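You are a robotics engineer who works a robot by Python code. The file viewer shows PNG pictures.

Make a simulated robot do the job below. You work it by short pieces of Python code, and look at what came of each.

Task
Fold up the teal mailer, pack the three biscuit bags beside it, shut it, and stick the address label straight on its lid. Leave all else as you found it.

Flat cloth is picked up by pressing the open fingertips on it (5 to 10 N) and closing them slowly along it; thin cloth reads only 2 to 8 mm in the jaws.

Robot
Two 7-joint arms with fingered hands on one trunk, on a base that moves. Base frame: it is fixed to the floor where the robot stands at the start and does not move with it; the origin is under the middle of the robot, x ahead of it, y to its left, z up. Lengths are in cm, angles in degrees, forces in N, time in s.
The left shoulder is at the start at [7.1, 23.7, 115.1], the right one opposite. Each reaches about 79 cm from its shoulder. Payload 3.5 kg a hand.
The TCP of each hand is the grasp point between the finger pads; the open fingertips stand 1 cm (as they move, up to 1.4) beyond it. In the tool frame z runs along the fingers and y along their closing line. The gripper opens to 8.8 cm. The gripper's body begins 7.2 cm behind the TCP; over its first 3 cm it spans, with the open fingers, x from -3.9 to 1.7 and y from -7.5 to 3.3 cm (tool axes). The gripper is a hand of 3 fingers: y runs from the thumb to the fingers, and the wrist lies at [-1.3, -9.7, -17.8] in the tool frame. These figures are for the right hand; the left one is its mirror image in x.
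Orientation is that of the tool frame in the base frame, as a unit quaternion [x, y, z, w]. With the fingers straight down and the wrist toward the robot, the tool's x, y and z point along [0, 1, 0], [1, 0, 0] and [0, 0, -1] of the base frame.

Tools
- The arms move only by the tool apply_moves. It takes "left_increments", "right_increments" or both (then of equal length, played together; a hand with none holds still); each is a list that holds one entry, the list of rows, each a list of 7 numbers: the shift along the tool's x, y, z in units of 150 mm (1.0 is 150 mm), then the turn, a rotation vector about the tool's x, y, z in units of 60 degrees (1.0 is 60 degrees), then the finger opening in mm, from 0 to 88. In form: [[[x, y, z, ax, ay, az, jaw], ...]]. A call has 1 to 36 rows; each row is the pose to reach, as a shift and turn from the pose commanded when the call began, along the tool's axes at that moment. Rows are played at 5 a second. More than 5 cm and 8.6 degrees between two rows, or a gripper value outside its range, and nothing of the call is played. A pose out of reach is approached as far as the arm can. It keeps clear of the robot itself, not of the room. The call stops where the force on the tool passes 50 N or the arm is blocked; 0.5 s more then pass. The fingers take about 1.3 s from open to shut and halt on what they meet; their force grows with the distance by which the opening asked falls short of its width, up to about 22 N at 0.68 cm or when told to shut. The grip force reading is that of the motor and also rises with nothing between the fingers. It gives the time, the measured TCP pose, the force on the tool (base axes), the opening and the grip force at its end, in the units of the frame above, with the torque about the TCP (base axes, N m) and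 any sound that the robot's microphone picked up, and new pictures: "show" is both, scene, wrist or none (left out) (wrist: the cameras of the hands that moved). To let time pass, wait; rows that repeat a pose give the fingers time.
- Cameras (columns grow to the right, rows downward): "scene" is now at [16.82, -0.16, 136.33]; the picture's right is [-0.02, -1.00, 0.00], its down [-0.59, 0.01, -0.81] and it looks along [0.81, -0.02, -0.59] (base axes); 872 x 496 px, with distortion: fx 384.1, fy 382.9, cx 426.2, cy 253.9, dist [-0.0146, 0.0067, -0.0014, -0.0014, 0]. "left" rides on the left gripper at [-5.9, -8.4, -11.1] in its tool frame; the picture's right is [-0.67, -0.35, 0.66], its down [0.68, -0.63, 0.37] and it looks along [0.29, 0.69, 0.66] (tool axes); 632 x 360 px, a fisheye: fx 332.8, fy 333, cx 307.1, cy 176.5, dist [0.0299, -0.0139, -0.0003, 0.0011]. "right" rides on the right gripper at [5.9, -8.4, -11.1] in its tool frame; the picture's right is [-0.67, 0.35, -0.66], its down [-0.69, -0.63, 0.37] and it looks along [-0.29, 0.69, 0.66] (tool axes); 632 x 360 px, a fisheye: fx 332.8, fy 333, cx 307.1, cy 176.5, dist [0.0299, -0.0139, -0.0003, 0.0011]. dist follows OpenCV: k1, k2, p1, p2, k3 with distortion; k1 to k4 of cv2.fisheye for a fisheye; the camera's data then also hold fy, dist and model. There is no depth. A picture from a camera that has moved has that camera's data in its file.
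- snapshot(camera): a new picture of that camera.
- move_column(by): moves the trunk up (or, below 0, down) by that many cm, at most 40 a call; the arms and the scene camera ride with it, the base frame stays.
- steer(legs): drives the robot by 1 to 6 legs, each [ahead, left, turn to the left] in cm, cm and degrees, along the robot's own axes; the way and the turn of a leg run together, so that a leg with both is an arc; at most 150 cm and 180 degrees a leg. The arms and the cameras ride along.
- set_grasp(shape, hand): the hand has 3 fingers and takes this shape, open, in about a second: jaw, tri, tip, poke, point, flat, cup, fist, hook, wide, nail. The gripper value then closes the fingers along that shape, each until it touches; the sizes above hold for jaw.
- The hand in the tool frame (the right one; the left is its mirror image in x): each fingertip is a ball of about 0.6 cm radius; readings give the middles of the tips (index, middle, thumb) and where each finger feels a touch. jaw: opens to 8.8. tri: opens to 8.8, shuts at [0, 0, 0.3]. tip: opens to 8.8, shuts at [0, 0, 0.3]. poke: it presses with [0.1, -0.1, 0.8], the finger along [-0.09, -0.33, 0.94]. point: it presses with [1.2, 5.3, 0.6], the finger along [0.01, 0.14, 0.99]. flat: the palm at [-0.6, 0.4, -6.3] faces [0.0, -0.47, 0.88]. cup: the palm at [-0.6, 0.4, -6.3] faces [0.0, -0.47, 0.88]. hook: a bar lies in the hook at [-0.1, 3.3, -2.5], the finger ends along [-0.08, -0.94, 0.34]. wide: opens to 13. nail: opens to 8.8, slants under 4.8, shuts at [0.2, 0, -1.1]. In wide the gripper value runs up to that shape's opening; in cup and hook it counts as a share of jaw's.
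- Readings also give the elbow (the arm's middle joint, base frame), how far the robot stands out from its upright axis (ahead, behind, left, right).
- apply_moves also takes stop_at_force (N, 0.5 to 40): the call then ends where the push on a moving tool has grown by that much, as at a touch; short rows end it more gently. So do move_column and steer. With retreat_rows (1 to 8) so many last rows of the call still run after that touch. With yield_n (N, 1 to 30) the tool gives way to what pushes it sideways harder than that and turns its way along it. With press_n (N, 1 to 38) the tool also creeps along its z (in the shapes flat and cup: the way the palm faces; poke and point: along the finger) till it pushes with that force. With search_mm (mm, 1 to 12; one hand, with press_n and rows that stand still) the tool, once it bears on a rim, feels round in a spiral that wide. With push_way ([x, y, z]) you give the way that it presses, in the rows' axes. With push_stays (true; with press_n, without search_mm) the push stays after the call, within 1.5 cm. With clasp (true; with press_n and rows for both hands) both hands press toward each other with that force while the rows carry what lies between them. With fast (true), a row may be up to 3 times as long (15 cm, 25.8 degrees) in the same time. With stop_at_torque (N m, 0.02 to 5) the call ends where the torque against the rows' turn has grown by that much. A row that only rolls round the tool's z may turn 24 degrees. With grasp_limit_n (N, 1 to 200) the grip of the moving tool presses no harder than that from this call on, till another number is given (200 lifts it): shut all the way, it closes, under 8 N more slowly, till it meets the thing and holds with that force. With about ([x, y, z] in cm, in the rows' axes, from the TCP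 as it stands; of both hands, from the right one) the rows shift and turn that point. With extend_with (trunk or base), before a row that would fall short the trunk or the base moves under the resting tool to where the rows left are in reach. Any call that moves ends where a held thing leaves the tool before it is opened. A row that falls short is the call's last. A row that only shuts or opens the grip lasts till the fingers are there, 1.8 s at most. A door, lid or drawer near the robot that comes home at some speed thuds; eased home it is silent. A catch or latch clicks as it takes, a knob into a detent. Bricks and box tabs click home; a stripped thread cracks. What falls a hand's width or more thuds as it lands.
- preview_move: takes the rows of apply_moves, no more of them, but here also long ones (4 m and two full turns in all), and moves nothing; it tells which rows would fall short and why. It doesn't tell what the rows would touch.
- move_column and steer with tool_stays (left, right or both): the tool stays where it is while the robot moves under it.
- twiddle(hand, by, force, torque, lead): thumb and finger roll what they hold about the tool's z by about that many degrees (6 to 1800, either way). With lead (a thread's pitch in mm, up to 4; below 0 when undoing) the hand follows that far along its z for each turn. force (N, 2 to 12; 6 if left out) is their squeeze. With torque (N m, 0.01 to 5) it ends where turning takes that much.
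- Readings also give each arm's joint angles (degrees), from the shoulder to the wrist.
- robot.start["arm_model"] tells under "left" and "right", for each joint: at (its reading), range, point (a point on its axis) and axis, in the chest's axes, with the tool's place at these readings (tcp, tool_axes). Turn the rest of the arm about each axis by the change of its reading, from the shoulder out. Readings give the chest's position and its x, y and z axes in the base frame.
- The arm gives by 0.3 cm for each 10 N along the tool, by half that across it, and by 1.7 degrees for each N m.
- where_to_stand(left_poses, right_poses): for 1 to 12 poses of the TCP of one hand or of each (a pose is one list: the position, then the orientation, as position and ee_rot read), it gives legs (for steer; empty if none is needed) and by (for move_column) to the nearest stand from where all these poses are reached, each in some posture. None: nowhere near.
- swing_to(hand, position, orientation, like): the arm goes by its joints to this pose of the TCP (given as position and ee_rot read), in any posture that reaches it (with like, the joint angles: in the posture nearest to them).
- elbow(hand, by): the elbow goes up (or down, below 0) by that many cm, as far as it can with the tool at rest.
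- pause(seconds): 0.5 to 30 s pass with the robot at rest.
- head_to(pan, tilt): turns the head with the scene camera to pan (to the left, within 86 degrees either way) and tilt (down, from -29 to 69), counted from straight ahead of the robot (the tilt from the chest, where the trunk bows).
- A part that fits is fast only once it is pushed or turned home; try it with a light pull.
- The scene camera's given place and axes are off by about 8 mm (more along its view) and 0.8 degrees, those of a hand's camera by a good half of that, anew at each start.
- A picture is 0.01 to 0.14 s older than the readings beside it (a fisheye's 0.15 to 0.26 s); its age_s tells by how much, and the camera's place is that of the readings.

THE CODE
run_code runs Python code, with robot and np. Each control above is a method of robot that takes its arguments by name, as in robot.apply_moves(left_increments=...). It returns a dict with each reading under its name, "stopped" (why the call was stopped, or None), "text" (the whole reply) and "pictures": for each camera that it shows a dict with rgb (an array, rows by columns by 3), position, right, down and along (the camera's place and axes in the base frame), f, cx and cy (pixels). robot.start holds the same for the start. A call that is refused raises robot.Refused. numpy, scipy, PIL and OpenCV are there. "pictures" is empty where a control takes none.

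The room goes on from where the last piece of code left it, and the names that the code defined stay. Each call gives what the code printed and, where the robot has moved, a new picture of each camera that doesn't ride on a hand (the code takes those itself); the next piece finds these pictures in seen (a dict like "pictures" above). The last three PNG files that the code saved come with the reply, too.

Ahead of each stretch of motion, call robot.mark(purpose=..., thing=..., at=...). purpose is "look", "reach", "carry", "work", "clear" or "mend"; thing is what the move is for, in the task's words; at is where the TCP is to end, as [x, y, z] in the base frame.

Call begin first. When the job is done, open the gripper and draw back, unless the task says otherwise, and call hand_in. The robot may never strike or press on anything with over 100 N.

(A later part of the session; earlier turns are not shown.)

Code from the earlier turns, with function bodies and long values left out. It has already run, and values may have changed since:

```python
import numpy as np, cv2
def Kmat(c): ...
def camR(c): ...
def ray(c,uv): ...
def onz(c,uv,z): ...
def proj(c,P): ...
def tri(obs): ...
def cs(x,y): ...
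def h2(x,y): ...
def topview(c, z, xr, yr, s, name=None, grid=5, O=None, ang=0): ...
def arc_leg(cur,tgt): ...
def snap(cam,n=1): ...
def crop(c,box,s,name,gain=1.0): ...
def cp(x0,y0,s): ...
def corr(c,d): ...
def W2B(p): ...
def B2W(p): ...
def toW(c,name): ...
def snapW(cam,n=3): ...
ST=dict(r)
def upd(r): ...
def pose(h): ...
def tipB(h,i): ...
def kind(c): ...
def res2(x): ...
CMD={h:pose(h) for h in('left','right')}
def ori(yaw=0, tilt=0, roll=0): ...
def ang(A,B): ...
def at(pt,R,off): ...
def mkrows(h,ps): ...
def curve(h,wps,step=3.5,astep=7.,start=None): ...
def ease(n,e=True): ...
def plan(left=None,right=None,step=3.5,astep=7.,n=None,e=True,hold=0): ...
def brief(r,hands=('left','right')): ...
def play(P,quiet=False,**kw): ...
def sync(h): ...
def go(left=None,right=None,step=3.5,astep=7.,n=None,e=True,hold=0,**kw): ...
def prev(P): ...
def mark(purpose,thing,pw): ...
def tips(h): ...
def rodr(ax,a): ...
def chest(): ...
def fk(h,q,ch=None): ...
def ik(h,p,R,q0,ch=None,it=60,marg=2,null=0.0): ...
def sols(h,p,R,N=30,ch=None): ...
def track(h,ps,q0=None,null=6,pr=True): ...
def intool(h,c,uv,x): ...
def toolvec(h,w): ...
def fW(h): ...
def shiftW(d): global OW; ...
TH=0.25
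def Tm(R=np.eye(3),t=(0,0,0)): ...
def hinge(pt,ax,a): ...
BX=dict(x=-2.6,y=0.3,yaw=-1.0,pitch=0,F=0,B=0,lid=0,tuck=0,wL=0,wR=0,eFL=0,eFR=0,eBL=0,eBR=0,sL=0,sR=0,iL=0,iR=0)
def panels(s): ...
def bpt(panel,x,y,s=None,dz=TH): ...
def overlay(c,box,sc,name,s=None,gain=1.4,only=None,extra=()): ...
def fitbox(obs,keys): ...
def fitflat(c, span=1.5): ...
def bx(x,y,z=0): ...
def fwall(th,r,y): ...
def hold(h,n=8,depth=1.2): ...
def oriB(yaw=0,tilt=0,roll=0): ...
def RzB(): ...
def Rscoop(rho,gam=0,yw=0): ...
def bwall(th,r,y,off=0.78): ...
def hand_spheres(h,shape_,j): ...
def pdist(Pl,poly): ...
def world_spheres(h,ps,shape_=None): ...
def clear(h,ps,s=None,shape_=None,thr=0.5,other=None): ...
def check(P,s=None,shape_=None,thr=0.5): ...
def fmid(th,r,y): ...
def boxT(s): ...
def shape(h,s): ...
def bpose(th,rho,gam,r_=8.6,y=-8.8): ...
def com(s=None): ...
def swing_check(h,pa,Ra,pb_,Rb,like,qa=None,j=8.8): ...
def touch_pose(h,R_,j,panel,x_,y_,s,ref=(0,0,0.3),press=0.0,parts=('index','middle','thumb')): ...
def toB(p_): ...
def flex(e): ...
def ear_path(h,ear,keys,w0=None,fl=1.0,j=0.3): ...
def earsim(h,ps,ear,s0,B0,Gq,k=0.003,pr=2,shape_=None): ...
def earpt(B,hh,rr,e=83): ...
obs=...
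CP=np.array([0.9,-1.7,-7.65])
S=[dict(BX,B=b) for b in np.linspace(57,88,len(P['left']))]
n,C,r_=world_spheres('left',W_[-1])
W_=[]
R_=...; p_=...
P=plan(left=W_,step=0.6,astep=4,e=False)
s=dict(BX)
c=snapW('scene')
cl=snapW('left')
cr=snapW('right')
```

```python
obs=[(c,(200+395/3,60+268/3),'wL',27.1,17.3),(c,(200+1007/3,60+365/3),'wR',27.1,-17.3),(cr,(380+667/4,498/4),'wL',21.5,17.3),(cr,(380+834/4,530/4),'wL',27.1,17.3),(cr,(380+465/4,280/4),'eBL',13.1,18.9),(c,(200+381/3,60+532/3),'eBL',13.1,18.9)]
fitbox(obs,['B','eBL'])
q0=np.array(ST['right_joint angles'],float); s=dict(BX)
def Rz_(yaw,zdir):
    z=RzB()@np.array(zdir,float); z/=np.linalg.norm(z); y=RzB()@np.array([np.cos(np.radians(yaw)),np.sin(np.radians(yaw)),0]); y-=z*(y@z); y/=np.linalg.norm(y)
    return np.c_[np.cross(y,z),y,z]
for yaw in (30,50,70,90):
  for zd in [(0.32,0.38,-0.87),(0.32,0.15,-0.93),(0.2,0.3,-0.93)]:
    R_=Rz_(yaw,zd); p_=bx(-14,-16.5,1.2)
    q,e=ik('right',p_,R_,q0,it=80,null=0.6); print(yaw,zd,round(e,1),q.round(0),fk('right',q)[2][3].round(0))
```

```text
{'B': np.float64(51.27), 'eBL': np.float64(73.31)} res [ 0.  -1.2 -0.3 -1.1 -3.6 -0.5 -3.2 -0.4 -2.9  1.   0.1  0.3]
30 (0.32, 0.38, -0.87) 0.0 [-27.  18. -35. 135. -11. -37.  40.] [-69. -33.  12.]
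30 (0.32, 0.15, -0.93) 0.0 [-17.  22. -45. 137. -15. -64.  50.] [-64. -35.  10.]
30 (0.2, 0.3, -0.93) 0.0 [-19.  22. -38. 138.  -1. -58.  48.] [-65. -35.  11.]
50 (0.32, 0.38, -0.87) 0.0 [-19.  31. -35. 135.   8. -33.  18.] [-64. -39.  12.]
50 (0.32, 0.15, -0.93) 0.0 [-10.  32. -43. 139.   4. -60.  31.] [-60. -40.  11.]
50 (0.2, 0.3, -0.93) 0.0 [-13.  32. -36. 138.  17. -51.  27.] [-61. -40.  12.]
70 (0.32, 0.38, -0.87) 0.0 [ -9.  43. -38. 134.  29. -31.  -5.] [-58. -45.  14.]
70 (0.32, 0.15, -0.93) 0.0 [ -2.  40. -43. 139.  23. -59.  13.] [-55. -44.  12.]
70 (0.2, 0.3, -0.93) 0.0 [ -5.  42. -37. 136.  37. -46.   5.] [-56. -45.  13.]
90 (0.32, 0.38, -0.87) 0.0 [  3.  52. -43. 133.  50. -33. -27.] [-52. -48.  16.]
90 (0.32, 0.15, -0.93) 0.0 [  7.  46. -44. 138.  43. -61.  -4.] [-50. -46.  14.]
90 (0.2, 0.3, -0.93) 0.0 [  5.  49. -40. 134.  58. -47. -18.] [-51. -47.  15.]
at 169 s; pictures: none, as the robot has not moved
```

```python
def K(B,e=75): return earpt(B,6.75,4.5,e)
KP=np.array([0.5,-1.5,-7.55]); q0=np.array(ST['left_joint angles'],float)
print(toB(K(BX['B'],BX['eBL'])))
for yaw in(-90,-96,-102):
  for tilt in(0,6):
    for roll in(0,5):
        R_=oriB(yaw,tilt,roll); p_=at(K(BX['B'],BX['eBL'])+[0,0,0.1],R_,KP)
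        q,e=ik('left',p_,R_,q0,it=80,null=0.6)
        print(yaw,tilt,roll,round(e,1),q.round(0),{f'{a}-{b}':v for (a,b),v in clear('left',(p_,R_,13.),thr=1.0,other=(*CMD['right'],13.)).items()})
for yaw in(-80,-72):
    R_=oriB(yaw); p_=at(K(87,80),R_,KP); p_[2]=-0.35
    print(yaw,{f'{a}-{b}':v for (a,b),v in clear('left',(p_,R_,13.),dict(BX,B=88),thr=1.2,other=(*CMD['right'],13.)).items()})
```

```text
[ 8.51021146 12.99202586  8.08761298]
-90 0 0 0.0 [ 67.  28. -53.  41. 130. -91. -64.] {'index-base': 1.0, 'index-B': 0.4, 'middle-B': -0.7, 'thenar-eBL': -0.9, 'palm-eBL': -0.1}
-90 0 5 0.0 [ 65.  30. -52.  46. 126. -86. -67.] {'index-base': 1.0, 'index-B': -0.0, 'middle-B': -0.6, 'thenar-eBL': -1.0, 'palm-eBL': -0.1}
-90 6 0 0.0 [ 67.  27. -50.  36. 135. -94. -68.] {'middle-B': -0.1, 'thenar-eBL': -0.9, 'palm-eBL': -0.1, 'thumb-sL': 0.5, 'thumb-table': 0.7}
-90 6 5 0.0 [ 64.  29. -49.  43. 131. -88. -70.] {'index-B': 0.5, 'middle-B': -0.5, 'thenar-eBL': -1.0, 'palm-eBL': -0.1, 'thumb-sL': 0.7, 'thumb-table': 0.7}
-96 0 0 0.0 [ 69.  26. -54.  34. 132. -97. -70.] {'index-base': 1.0, 'middle-base': 0.9, 'middle-B': -0.0, 'thenar-eBL': -0.9, 'palm-eBL': -0.1}
-96 0 5 0.0 [ 67.  28. -52.  41. 129. -91. -72.] {'index-base': 0.9, 'index-B': 0.7, 'middle-B': -0.4, 'thenar-eBL': -0.9, 'palm-eBL': -0.2}
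-96 6 0 0.0 [  70.   23.  -51.   27.  138. -101.  -73.] {'middle-B': 0.6, 'thenar-eBL': -0.9, 'palm-eBL': -0.1, 'thumb-sL': 0.7, 'thumb-table': 0.7}
-96 6 5 0.0 [ 67.  26. -49.  36. 134. -94. -75.] {'middle-B': 0.2, 'thenar-eBL': -0.9, 'palm-eBL': -0.1, 'thumb-table': 0.7}
-102 0 0 0.0 [  72.   22.  -54.   26.  135. -103.  -75.] {'index-base': 1.0, 'middle-base': 0.9, 'middle-B': 0.7, 'thenar-eBL': -0.8, 'palm-eBL': -0.2}
-102 0 5 0.0 [ 69.  26. -52.  35. 131. -97. -77.] {'index-base': 0.9, 'middle-base': 0.9, 'middle-B': 0.3, 'thenar-eBL': -0.8, 'palm-eBL': -0.2}
-102 6 0 0.2 [  75.   16.  -46.   11.  136. -109.  -81.] {'thenar-eBL': -0.8, 'palm-eBL': -0.2, 'thumb-table': 0.7}
-102 6 5 0.0 [  70.   23.  -50.   27.  137. -101.  -80.] {'middle-B': 1.0, 'thenar-eBL': -0.8, 'palm-eBL': -0.2, 'thumb-table': 0.7}
-80 {'index-base': -0.0, 'middle-base': -0.1, 'middle-B': 1.2, 'wrist-wL': 1.1, 'ring-wL': 1.0, 'thumb-eBL': 1.0, 'thenar-eBL': -0.7, 'palm-eBL': 0.2, 'thumb-sL': 0.0, 'thumb-pL': 0.8, 'index-table': 0.2, 'middle-table': 0.1, 'thumb-table': 0.3, 'index-otherhand': 0.8}
-72 {'index-base': -0.0, 'middle-base': -0.1, 'middle-B': -0.0, 'thumb-eBL': 0.7, 'thenar-eBL': -0.9, 'palm-eBL': 0.1, 'thumb-sL': 0.0, 'thumb-pL': 1.1, 'index-table': 0.2, 'middle-table': 0.1, 'thumb-table': 0.3}
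at 169 s; pictures: none, as the robot has not moved
```

```python
sync('left'); KP=np.array([0.3,-1.0,-7.1]); k0=K(BX['B'],BX['eBL'])
R1=oriB(-100,4,2); p1=at(k0+[0,0,1.0],R1,KP)
pa=CMD['left'][0]+[0,0,2.4]; pb=at(bx(4.5,13.0,10.3),oriB(-76,2),KP)
W_=[(pa,oriB(-58,1),13.),(pb,oriB(-76,2),13.),(p1+[0,0,0.9],R1,13.),(p1,R1,13.)]
P=plan(left=W_,step=1.8,astep=6)
check(P,thr=0.6); track('left',P['left']); r=prev(P)
if 'every row is in reach' in r['text']:
    mark('mend','teal mailer: catch the back left ear again',p1)
    r=play(P)
    print(toB(pose('left')[0]+pose('left')[1]@KP).round(2),[toB(t).round(1) for t in tips('left')])
    c=snapW('scene'); overlay(c,(200,60,560,360),3,'ov.png')
    cl=snapW('left'); overlay(cl,(0,0,632,360),2,'l.png')
    cr=snapW('right'); overlay(cr,(380,0,632,200),4,'r.png')
```

```text
left 10 rows; near: {'thenar-eBL': [0.5, 5, 9]}
left maxerr 0.0 qend [  70.   23.  -44.   28.  132. -105.  -73.] min [  50.   23.  -54.   28.   98. -105.  -73.] max [ 70.  51. -44.  91. 133. -57. -17.] elbow [-22.  25.  26.]
every row is in reach
left fingertips at the last pose, as now bent (base frame): [[90.5, 49.6, 81.6], [91.4, 48.6, 81.6], [100.6, 59.4, 80.7]]
t 171.9 stopped: None
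  left W [ 0.16 10.95  1.95] err [ 0.1  -0.05 -0.12] 0.4 F [-0.2  0.3 -0.3] T [-0.   -0.02  0.01] open 13.02 grip 0.1 q [70, 24, -49, 30, 136, -104, -74]
   right_still pressing with : 22
   right_touch : [None, [-0.59, 7.51, -0.55], [0.08, -7.07, -0.88]]
   left joints allow a turn about the tool's z of : [0.0, -190.0]
   stops so far : 1, the hardest at 51 N
[ 8.65 13.01  8.96] [array([6.6, 4.8, 3.7]), array([7.9, 4.5, 3.6]), array([ 9.5, 18.6,  2.8])]
at 172 s; pictures: scene, ov.png, l.png, r.png
```

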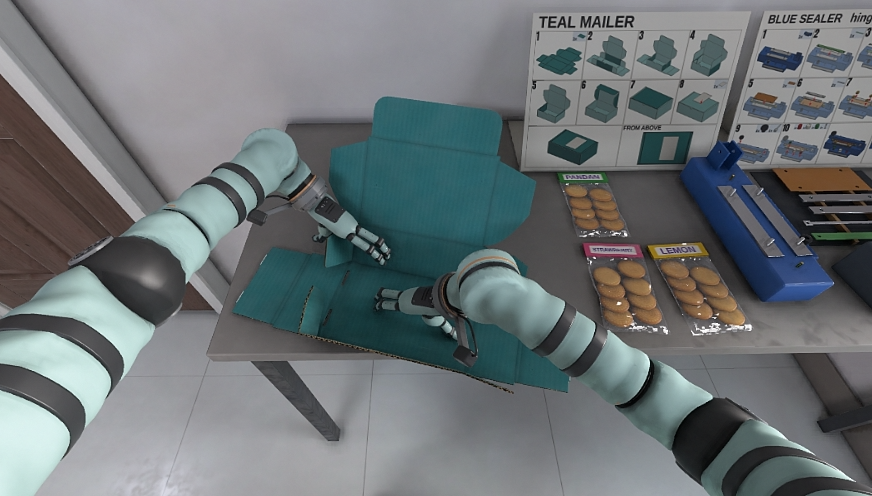

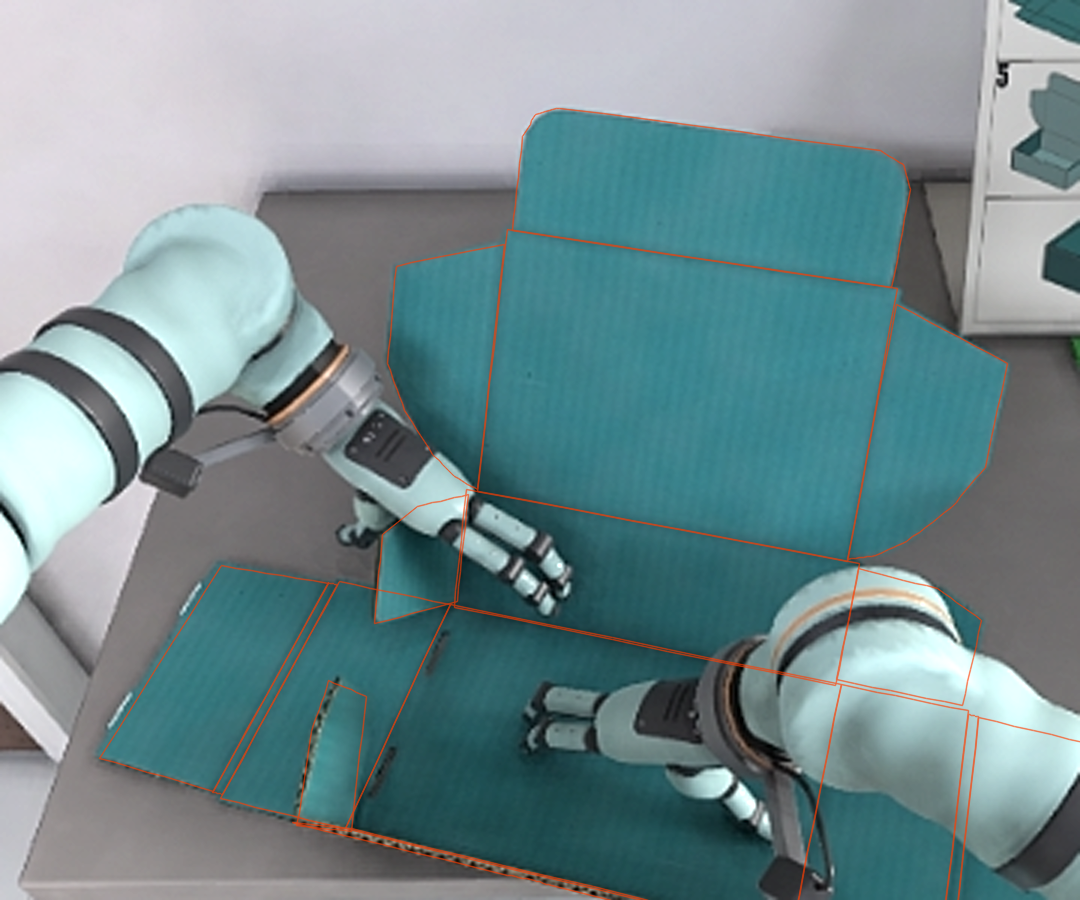

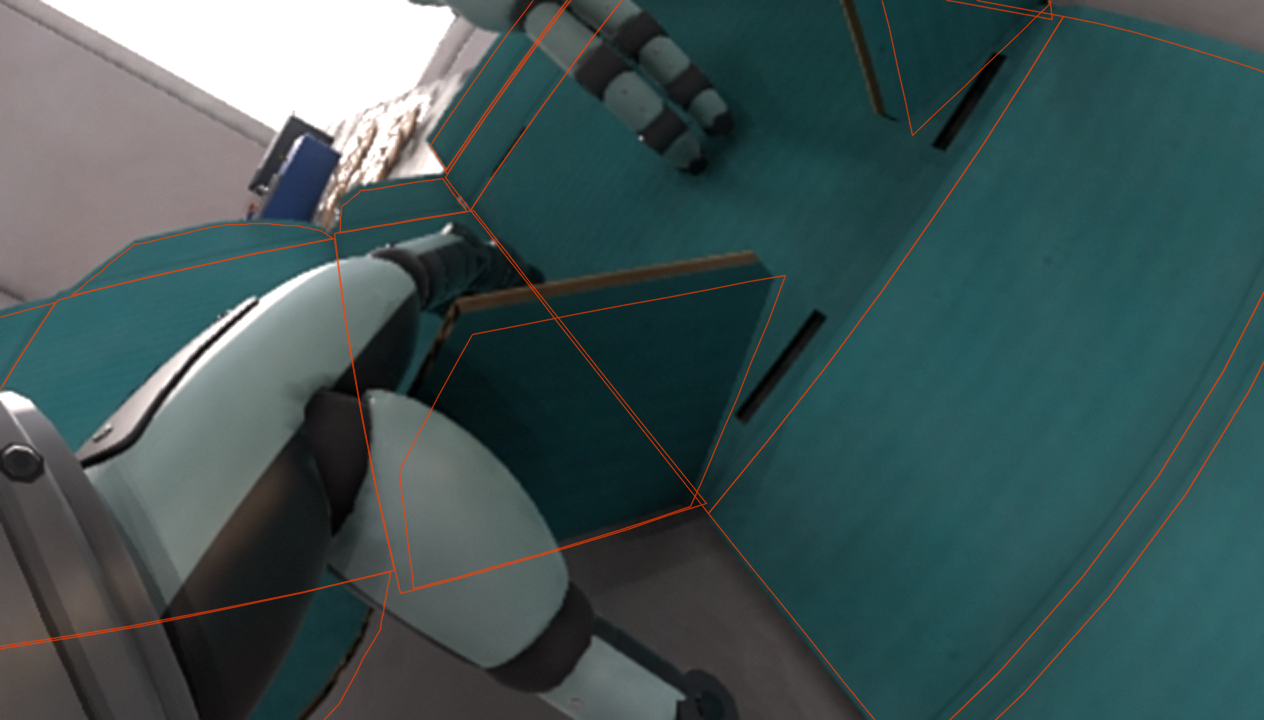

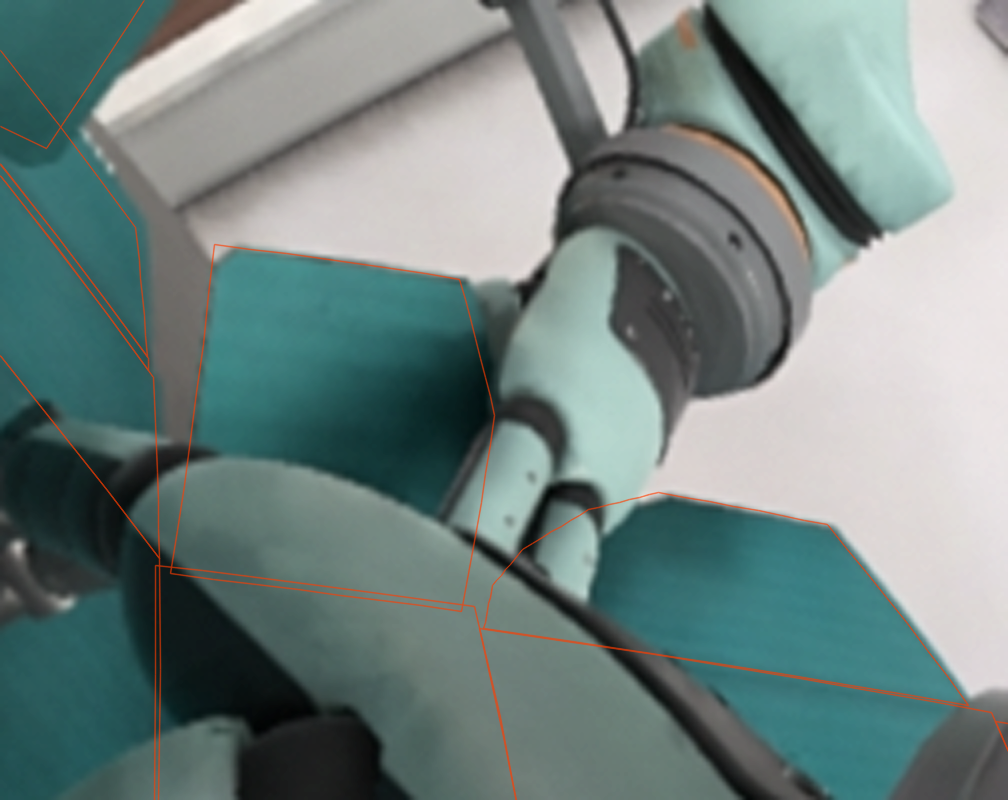

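```python
mark('work','teal mailer: stand the back wall up',at(bx(3.4,12.4,6.9),oriB(-82),KP))
W_=[(at(bx(8.45,12.9,8.4),R1,KP),R1,13.)]
for X,Y,z,R_ in [(7.5,12.85,8.0,oriB(-98,3,1.5)),(6.5,12.8,7.8,oriB(-95,2,1)),(5.6,12.7,7.55,oriB(-91,1.5,0.5))]: W_.append((at(bx(X,Y,z),R_,KP),R_,13.))
P=plan(left=W_,step=0.5,astep=3,e=False)
r=play(P,stop_at_force=8)
print(toB(pose('left')[0]+pose('left')[1]@KP).round(2),[toB(t).round(1) for t in tips('left')])
s=dict(BX,B=73,eBL=77)
c=snapW('scene'); overlay(c,(200,60,560,360),3,'ov.png',s)
cl=snapW('left'); overlay(cl,(0,0,632,360),2,'l.png',s)
cr=snapW('right'); overlay(cr,(380,0,632,200),4,'r.png',s)
```

```text
t 174.2 stopped: None
  left W [-2.87 11.8   0.35] err [-0.16  0.09 -0.13] 0.2 F [ 0.9 -0.5  2.3] T [ 0.05 -0.02 -0.06] open 12.99 grip 0.0 q [62, 35, -53, 56, 129, -88, -61]
   left_touch : [None, None, [-1.03, -1.6, -7.49]]
   right_still pressing with : 22
   right_touch : [None, [-0.68, 7.53, -0.48], [0.1, -7.05, -0.91]]
   left joints allow a turn about the tool's z of : [30.0, -210.0]
   stops so far : 1, the hardest at 51 N
[ 5.43 12.77  7.42] [array([4.5, 4.6, 1.8]), array([5.9, 4.5, 1.6]), array([ 5.3, 18.7,  1.5])]
at 174 s; pictures: scene, ov.png, l.png, r.png
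```

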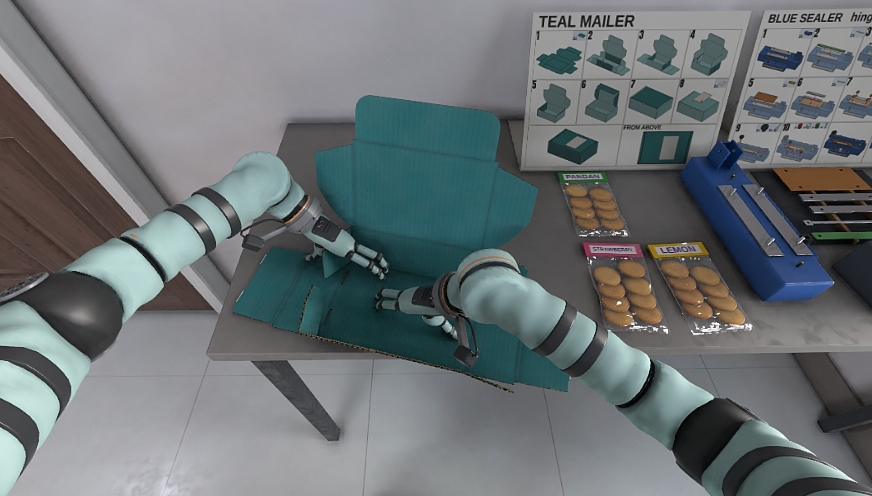

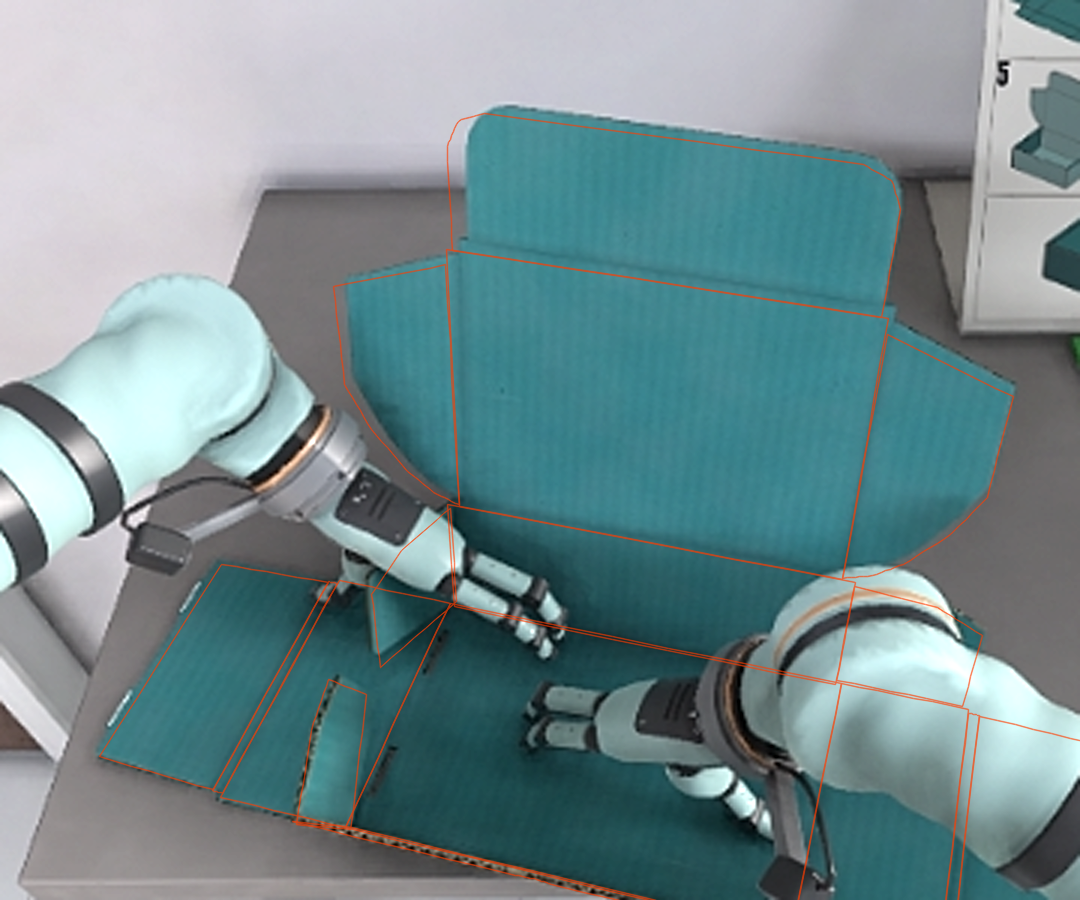

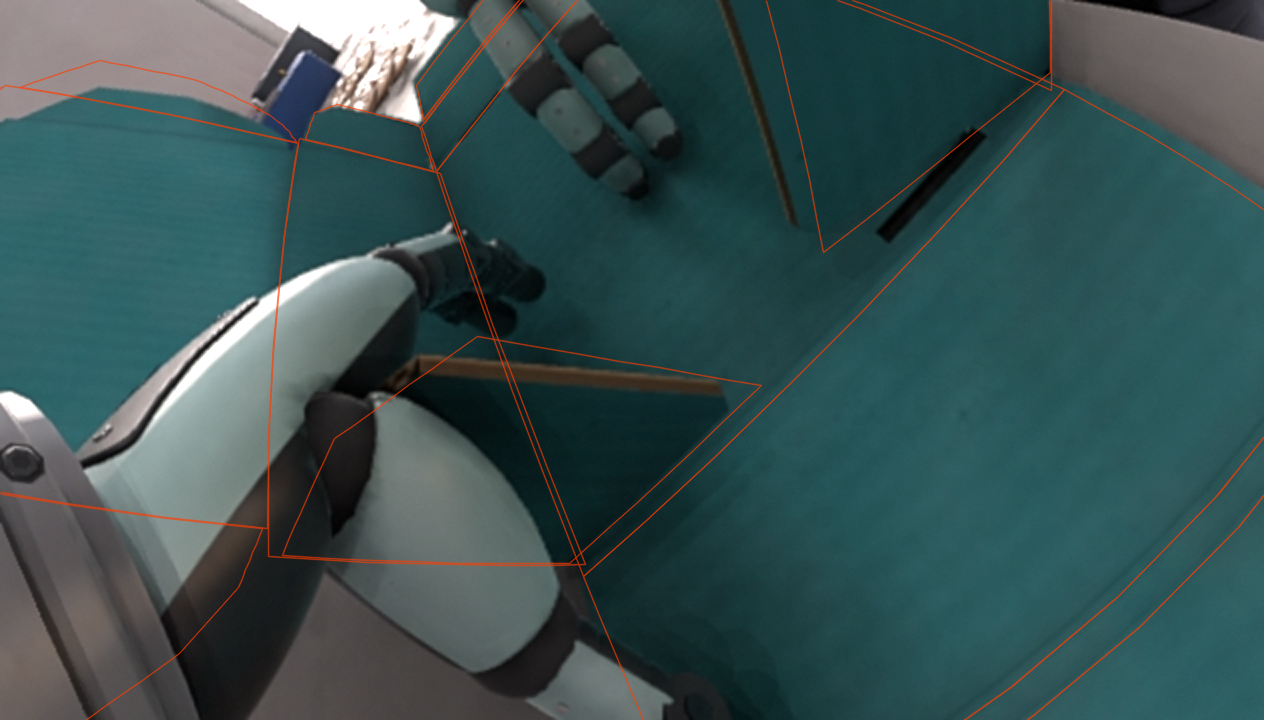

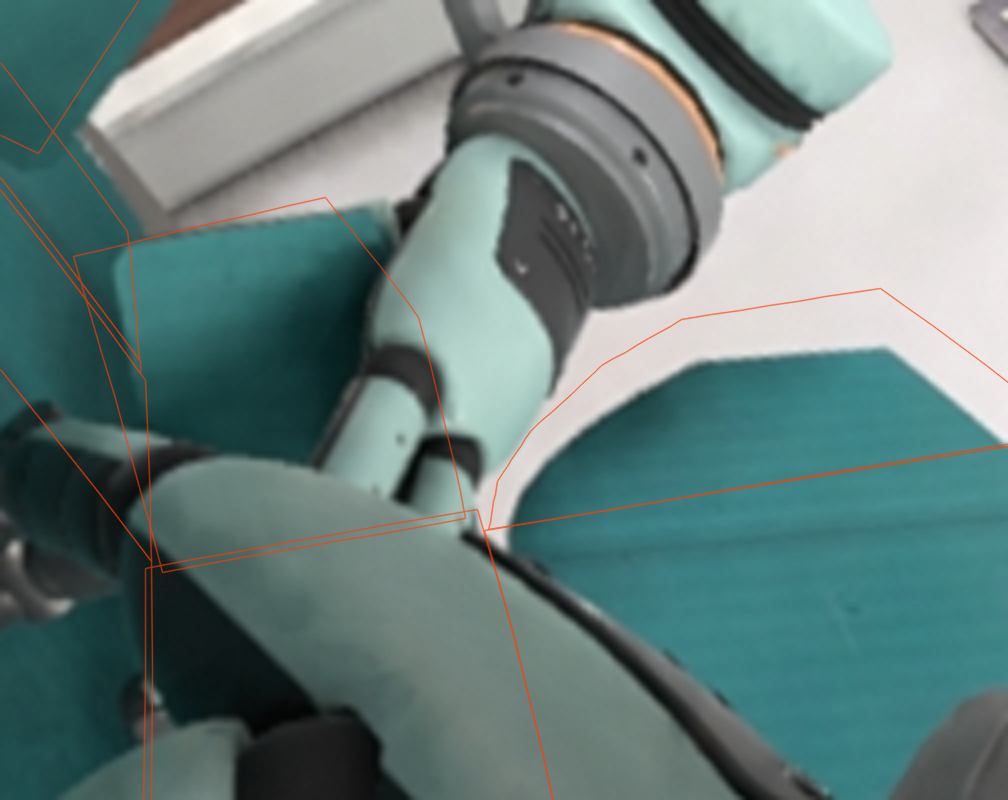

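```python
sync('left'); W_=[]
for X,Y,z,R_ in [(4.95,12.75,0.1,oriB(-87,1.3)),(4.3,12.7,-0.12,oriB(-82,1.3)),(3.8,12.65,-0.25,oriB(-78,1.3))]:
    p_=at(bx(X,Y,7),R_,KP); p_[2]=z; W_.append((p_,R_,13.))
P=plan(left=W_,step=0.4,astep=3,e=False)
r=play(P,stop_at_force=12)
print(toB(pose('left')[0]+pose('left')[1]@KP).round(2),[toB(t).round(1) for t in tips('left')])
s=dict(BX,B=82,eBL=75)
c=snapW('scene'); overlay(c,(200,60,560,360),3,'ov.png',s)
cl=snapW('left'); overlay(cl,(0,0,632,360),2,'l.png',s)
cr=snapW('right'); overlay(cr,(380,0,632,200),4,'r.png',s)
```

```text
t 175.7 stopped: None
  left W [-4.2  12.05  0.15] err [0.07 0.   0.4 ] 0.5 F [-1.  -3.3  4. ] T [ 0.23 -0.09 -0.17] open 13.0 grip 0.0 q [56, 42, -53, 70, 120, -75, -49]
   left_touch : [None, None, [-1.11, -1.61, -7.21]]
   right_still pressing with : 22
   right_touch : [None, [-0.57, 7.52, -0.63], [0.09, -7.18, -0.9]]
   left joints allow a turn about the tool's z of : [60.0, -190.0]
   stops so far : 1, the hardest at 51 N
[ 3.82 12.62  7.23] [array([4.8, 4.5, 1.5]), array([6.1, 4.7, 1.3]), array([ 2.4, 18.4,  1.4])]
at 176 s; pictures: scene, ov.png, l.png, r.png
```

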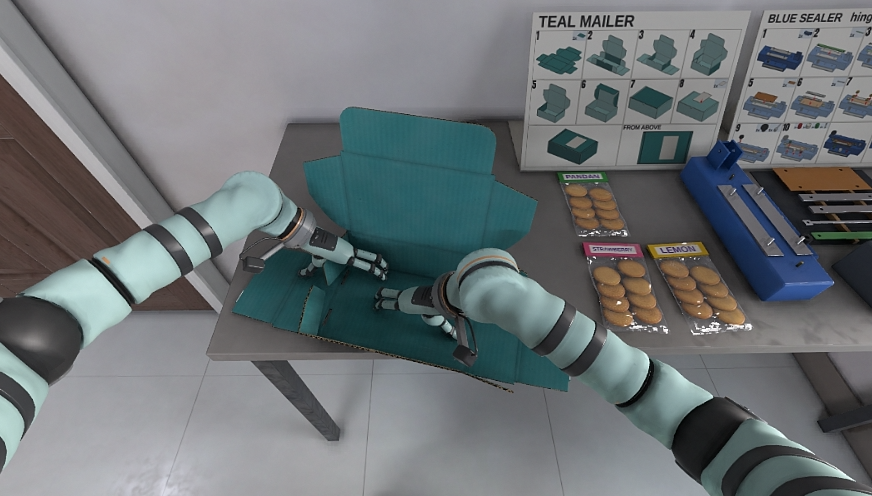

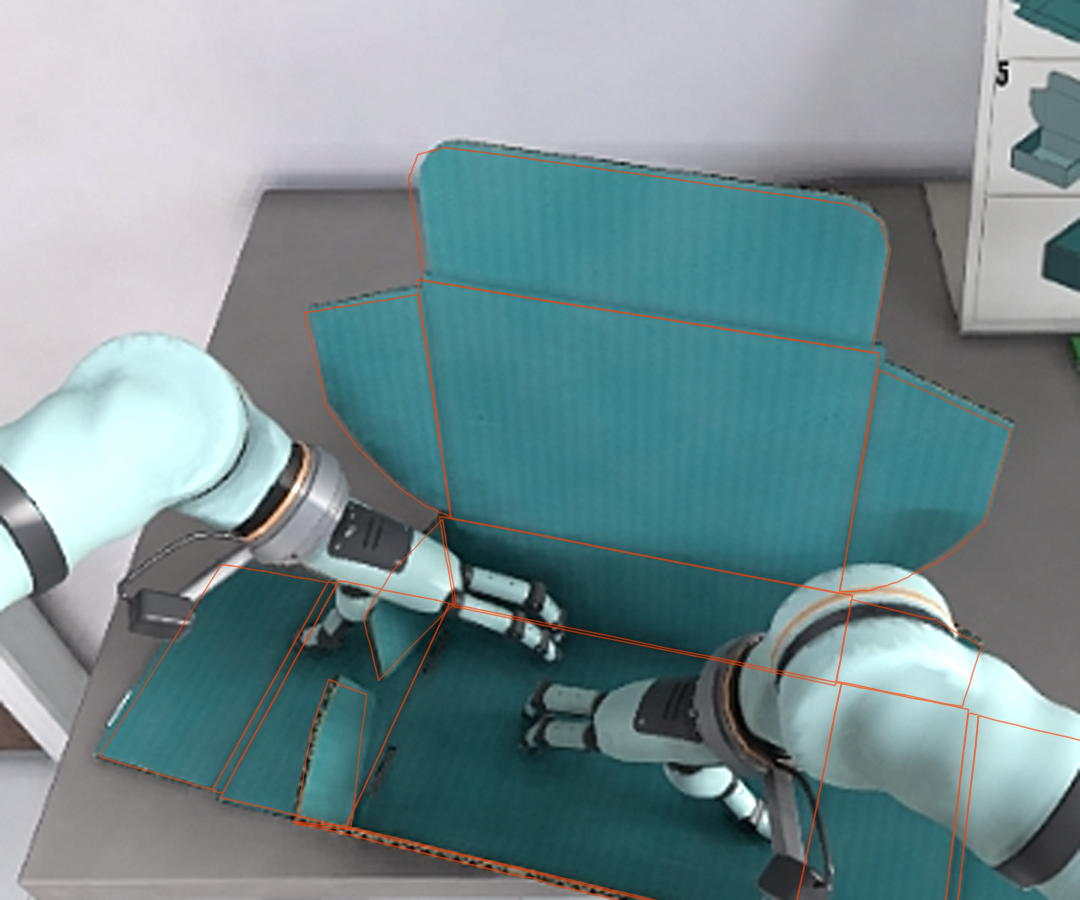

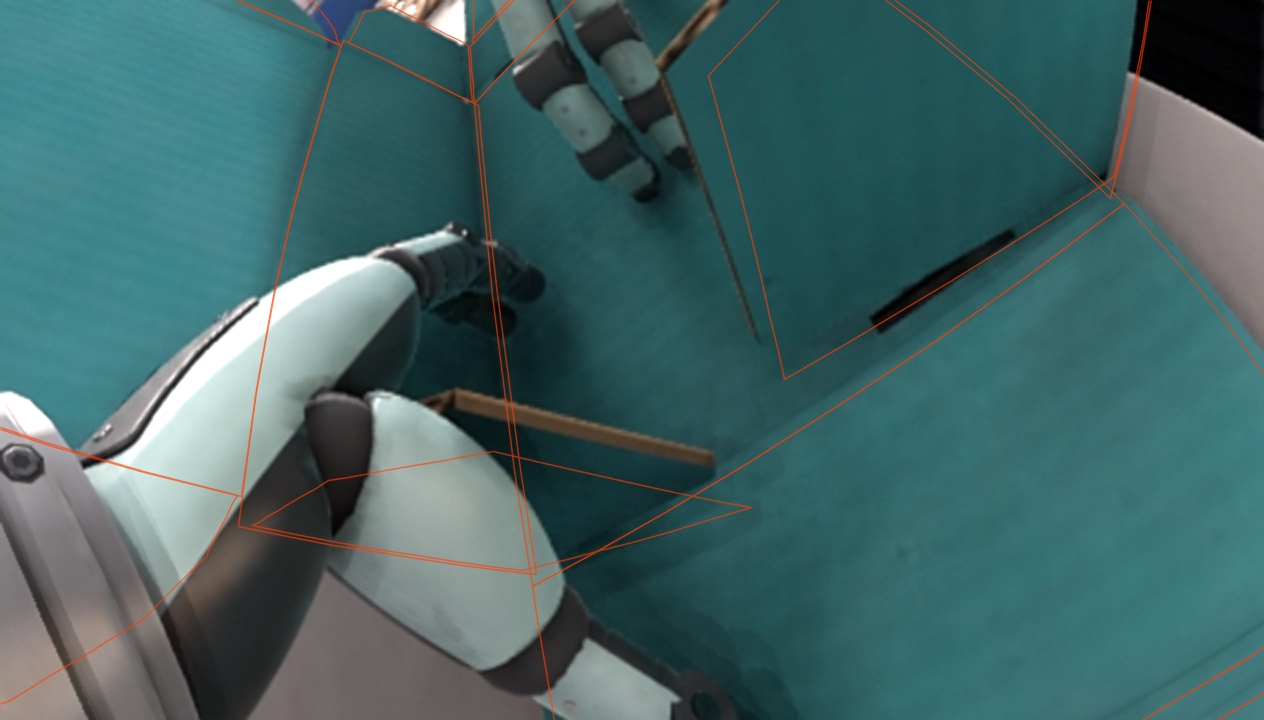

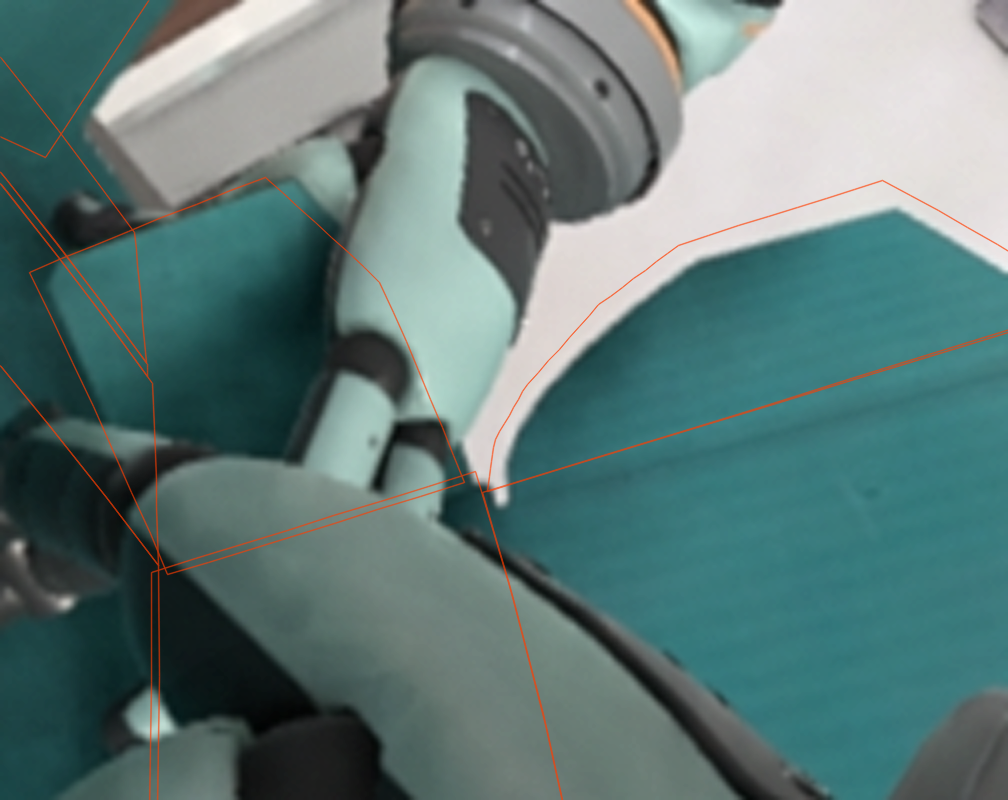

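```python
sync('left'); R_=oriB(-77,1.3); p_=at(bx(3.35,12.5,7),R_,KP); p_[2]=-0.4
r=go(left=[(p_,R_,13.)],n=2,e=False,stop_at_force=10)
r=play({'left':[(*CMD['left'],13.)]*2},press_n=24,push_stays=True,push_way=toolvec('left',(0,0,-1)))
print(toB(pose('left')[0]+pose('left')[1]@KP).round(2),[toB(t).round(1) for t in tips('left')])
s=dict(BX,B=87,eBL=78)
c=snapW('scene'); overlay(c,(200,60,560,360),3,'ov.png',s)
cr=snapW('right'); overlay(cr,(380,0,632,200),4,'r.png',s)
```

```text
t 176.6 stopped: None
  left W [-4.62 11.91 -0.18] err [ 0.1  -0.11  0.22] 0.5 F [-1.9 -2.1  9.2] T [ 0.28 -0.28 -0.14] open 12.99 grip 0.1 q [56, 42, -53, 71, 120, -74, -48]
   left_touch : [None, None, [-1.01, -1.58, -6.87]]
   right_still pressing with : 22
   right_touch : [None, [-0.64, 7.52, -0.58], [0.16, -7.14, -0.95]]
   left joints allow a turn about the tool's z of : [60.0, -190.0]
   stops so far : 1, the hardest at 51 N
t 177.5 stopped: None
  left W [-4.7  11.85 -0.39] err [ 0.02 -0.16  0.01] 0.9 F [-5.9 -0.9 18.2] T [ 0.28 -0.7  -0.18] open 12.99 grip 0.1 q [55, 42, -53, 71, 119, -73, -48]
   left_mean force : [-4.61, 0.49, 17.05]
   left_still pressing with : 24
   left_touch : [None, [0.74, 7.39, -0.58], [-0.96, -1.62, -7.01]]
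   right_mean force : [2.96, -1.03, 22.84]
   right_still pressing with : 22
   right_touch : [None, [-0.73, 7.52, -0.64], [-0.06, -7.16, -0.93]]
   left joints allow a turn about the tool's z of : [60.0, -190.0]
   stops so far : 1, the hardest at 51 N
[ 3.31 12.3   6.69] [array([4.4, 4.2, 1. ]), array([5.8, 4.4, 0.8]), array([ 2. , 18. ,  0.9])]
at 178 s; pictures: scene, ov.png, r.png
```

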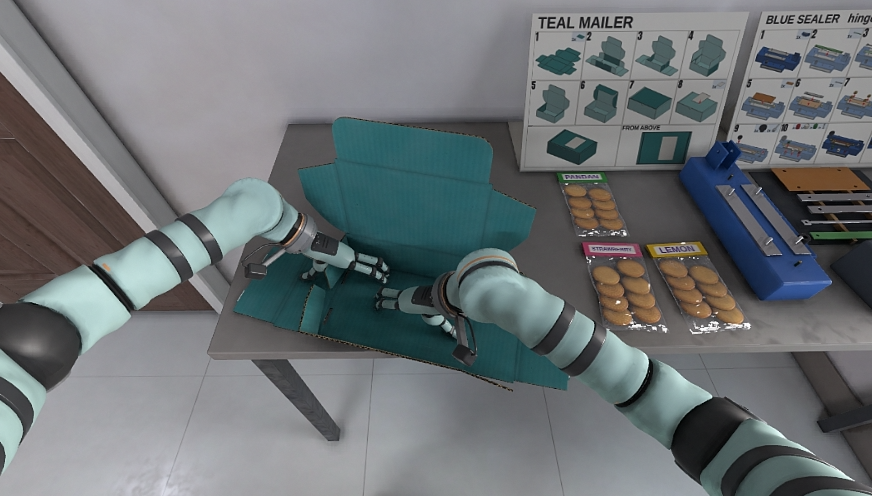

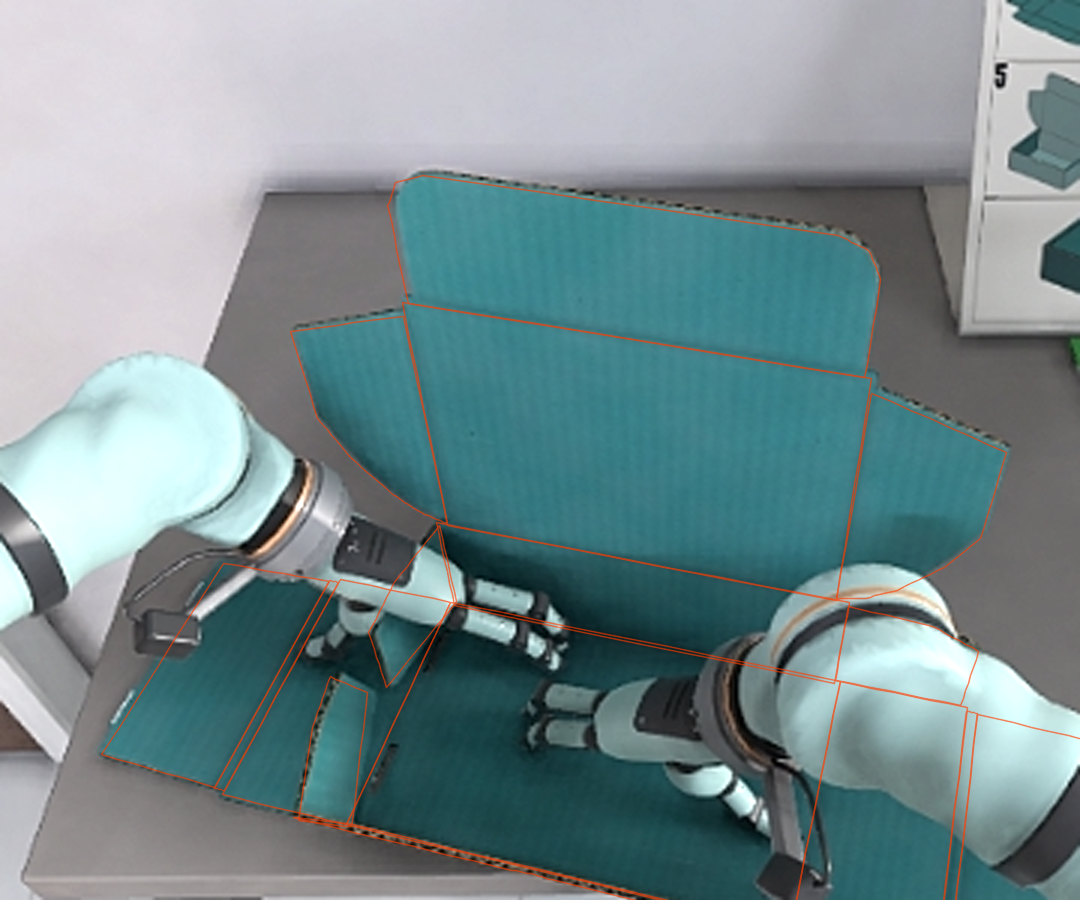

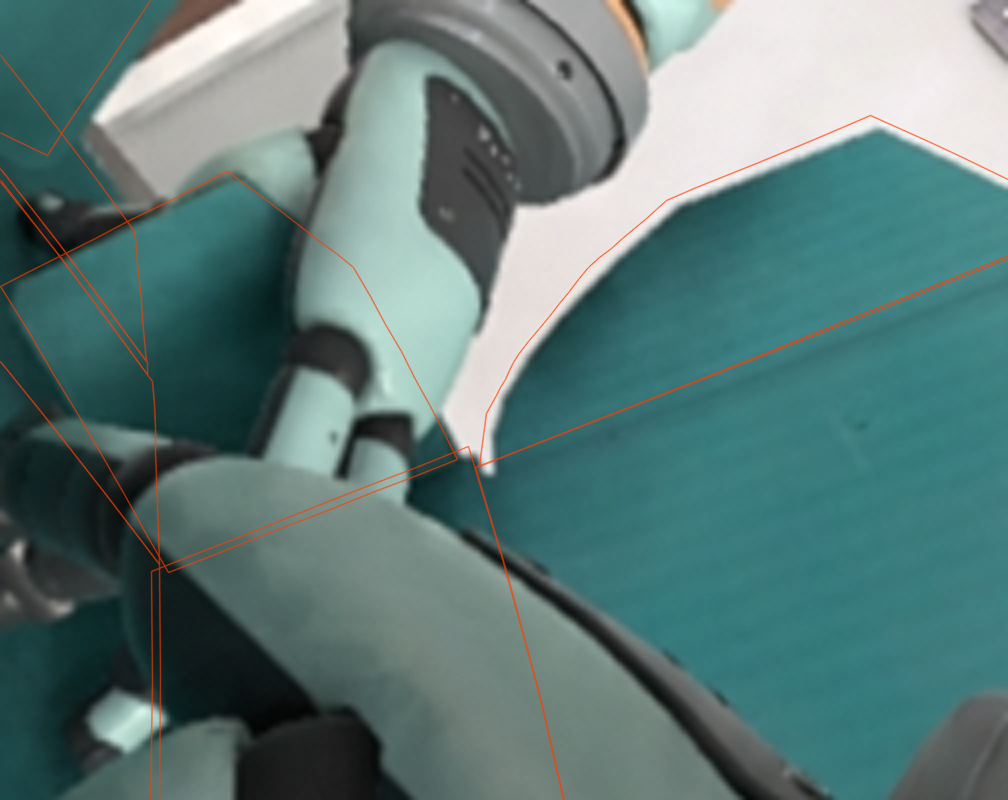

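```python
BX.update(B=86,eBL=78); sync('right')
keys=[(-12,2.6,6.0,Rz_(85,(-0.08,0.48,-0.87))),(0,2.6,6.0,Rz_(85,(-0.08,0.48,-0.87))),(25,2.6,6.0,Rz_(85,(-0.08,0.46,-0.88))),(55,2.6,5.9,Rz_(82,(-0.03,0.44,-0.9))),(90,2.7,5.8,oriB(72,24)),(120,2.8,5.8,oriB(60,24)),(148,2.9,5.8,oriB(52,24,-3)),(170,3.0,5.8,oriB(48,24,-5))]
BRp,BRs=ear_path('right','eBR',keys,w0=86,fl=0.2)
LO=(*CMD['left'],13.)
for p_,s_ in zip(BRp,BRs): print(toB(p_[0]).round(1), round(s_['eBR']), round(s_['B']), {f'{a}-{b}':v for (a,b),v in clear('right',p_,s_,shape_='wide',thr=1.2,other=LO).items()})
R0=CMD['right'][1]; print(toB(CMD['right'][0]),RzB().T@R0)
app=[(CMD['right'][0]+[0,0,3.0],R0,11.5),(bx(0.5,-10,6.0),oriB(78,10),6.0),(bx(4.5,-19,5.0),oriB(84,22),1.0),(bx(8.6,-21.6,3.6),keys[0][3],0.3),(bx(10.6,-19.5,2.8),keys[0][3],0.3)]
P=plan(right=app+BRp[:1],step=2.8)
check(P,thr=0.8); q=track('right',P['right']); prev(P)
P2=plan(right=app+BRp,step=2.8); track('right',P2['right']); prev(P2);
```

```text
[ 10.3 -17.5   2.8] -12 86 {'index-eBR': 0.2, 'thumb-eBR': -0.0}
[  9.  -17.8   2.9] 0 86 {'index-eBR': 0.0, 'thumb-eBR': 0.2}
[  6.5 -17.9   3. ] 25 88 {'index-eBR': -0.0, 'thumb-eBR': 0.8}
[  3.8 -16.4   3.2] 55 87 {'index-eBR': 0.0, 'middle-eBR': 0.4}
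[  2.  -13.8   3.5] 90 86 {'index-eBR': 0.4, 'middle-eBR': -0.0}
[  1.8 -10.7   3.7] 120 85 {'index-eBR': 0.7, 'middle-eBR': -0.0}
[ 3.  -8.   3.7] 148 85 {'index-eBR': 0.9, 'middle-eBR': -0.0}
[ 4.9 -6.4  3.7] 170 84 {'middle-B': 0.9, 'middle-lid': 0.9, 'index-eBR': 1.1, 'middle-eBR': -0.0}
[-1.35453978 -3.4576164  -1.16498188] [[-0.98449745  0.15813284  0.07588661]
 [ 0.15921701  0.98720772  0.00841762]
 [-0.07358475  0.02036956 -0.99708092]]
right 13 rows; near: {'index-base': [0.7, 0, 0], 'middle-base': [0.7, 0, 0], 'thumb-base': [0.5, 0, 0], 'thumb-table': [0.8, 0, 0]}
right maxerr 0.0 qend [ 33.  35. -19.  75. 121. -73. -46.] min [ 23.  22. -43.  74.  63. -80. -47.] max [ 40.  43. -18. 111. 126. -64.  13.] elbow [-36. -40.  15.]
every row is in reach
right fingertips at the last pose, as now bent (base frame): [[85.0, 33.3, 85.0], [86.2, 32.5, 84.6], [76.8, 23.8, 78.6]]
right maxerr 0.0 qend [ 18.   9. -25. 108.  24. -60.  16.] min [ 15.   9. -43.  75.  24. -80. -46.] max [ 40.  43. -17. 114. 126. -52.  16.] elbow [-45. -29.   8.]
every row is in reach
right fingertips at the last pose, as now bent (base frame): [[88.6, 43.3, 85.2], [89.1, 41.8, 85.2], [76.1, 39.5, 79.7]]
at 178 s; pictures: scene
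```

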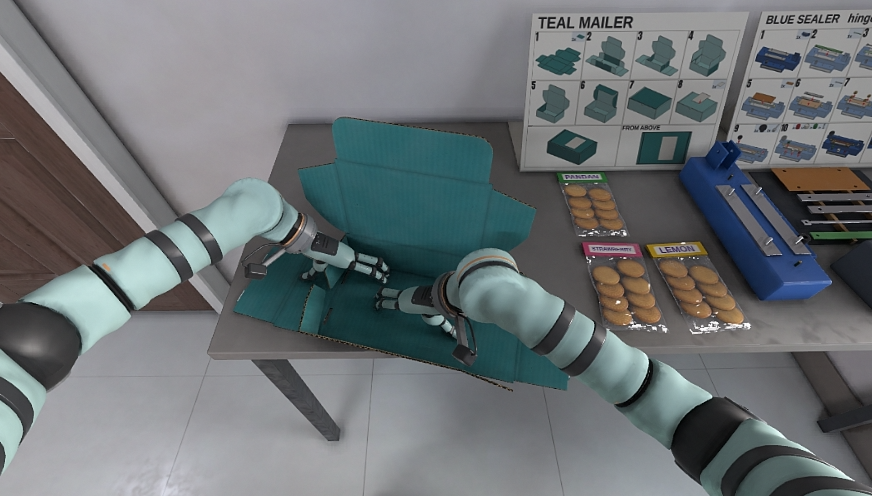

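```python
app=[(CMD['right'][0]+[0,0,3.3],R0,10.5),(bx(0.5,-10,6.0),oriB(78,10),4.5),(bx(4.5,-19,5.0),oriB(84,22),0.3),(bx(8.6,-21.8,3.6),keys[0][3],0.3),(bx(10.7,-19.5,2.8),keys[0][3],0.3)]
P=plan(right=app+BRp[:1],step=2.4)
mark('reach','teal mailer: back right ear',BRp[0][0])
r=play(P); brief(r,['left'])
c=snapW('scene'); overlay(c,(200,100,600,420),3,'ov.png')
cr=snapW('right'); overlay(cr,(0,0,632,360),2,'r.png')
```

```text
t 182.0 stopped: None
  right W [ -5.14 -17.48   2.58] err [ 0.14  0.09 -0.23] 1.1 F [-0.2  0.6 -0.2] T [-0.01 -0.    0.02] open 0.21 grip 0.2 q [33, 35, -19, 76, 120, -73, -44]
   left_still pressing with : 24
   left_touch : [None, [0.56, 7.41, -0.62], [-0.04, -7.07, -0.88]]
   right joints allow a turn about the tool's z of : [170.0, -190.0]
   stops so far : 1, the hardest at 51 N
t 182.0 stopped: None
  left W [-4.66 11.7  -0.35] err [-0.05 -0.15  0.59] 0.2 F [-5.9  0.5 23.5] T [ 0.38 -0.64 -0.05] open 12.97 grip 0.1 q [55, 42, -53, 72, 119, -72, -48]
   left_still pressing with : 24
   left_touch : [None, [0.56, 7.41, -0.62], [-0.04, -7.07, -0.88]]
   right joints allow a turn about the tool's z of : [170.0, -190.0]
   stops so far : 1, the hardest at 51 N
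at 182 s; pictures: scene, ov.png, r.png
```

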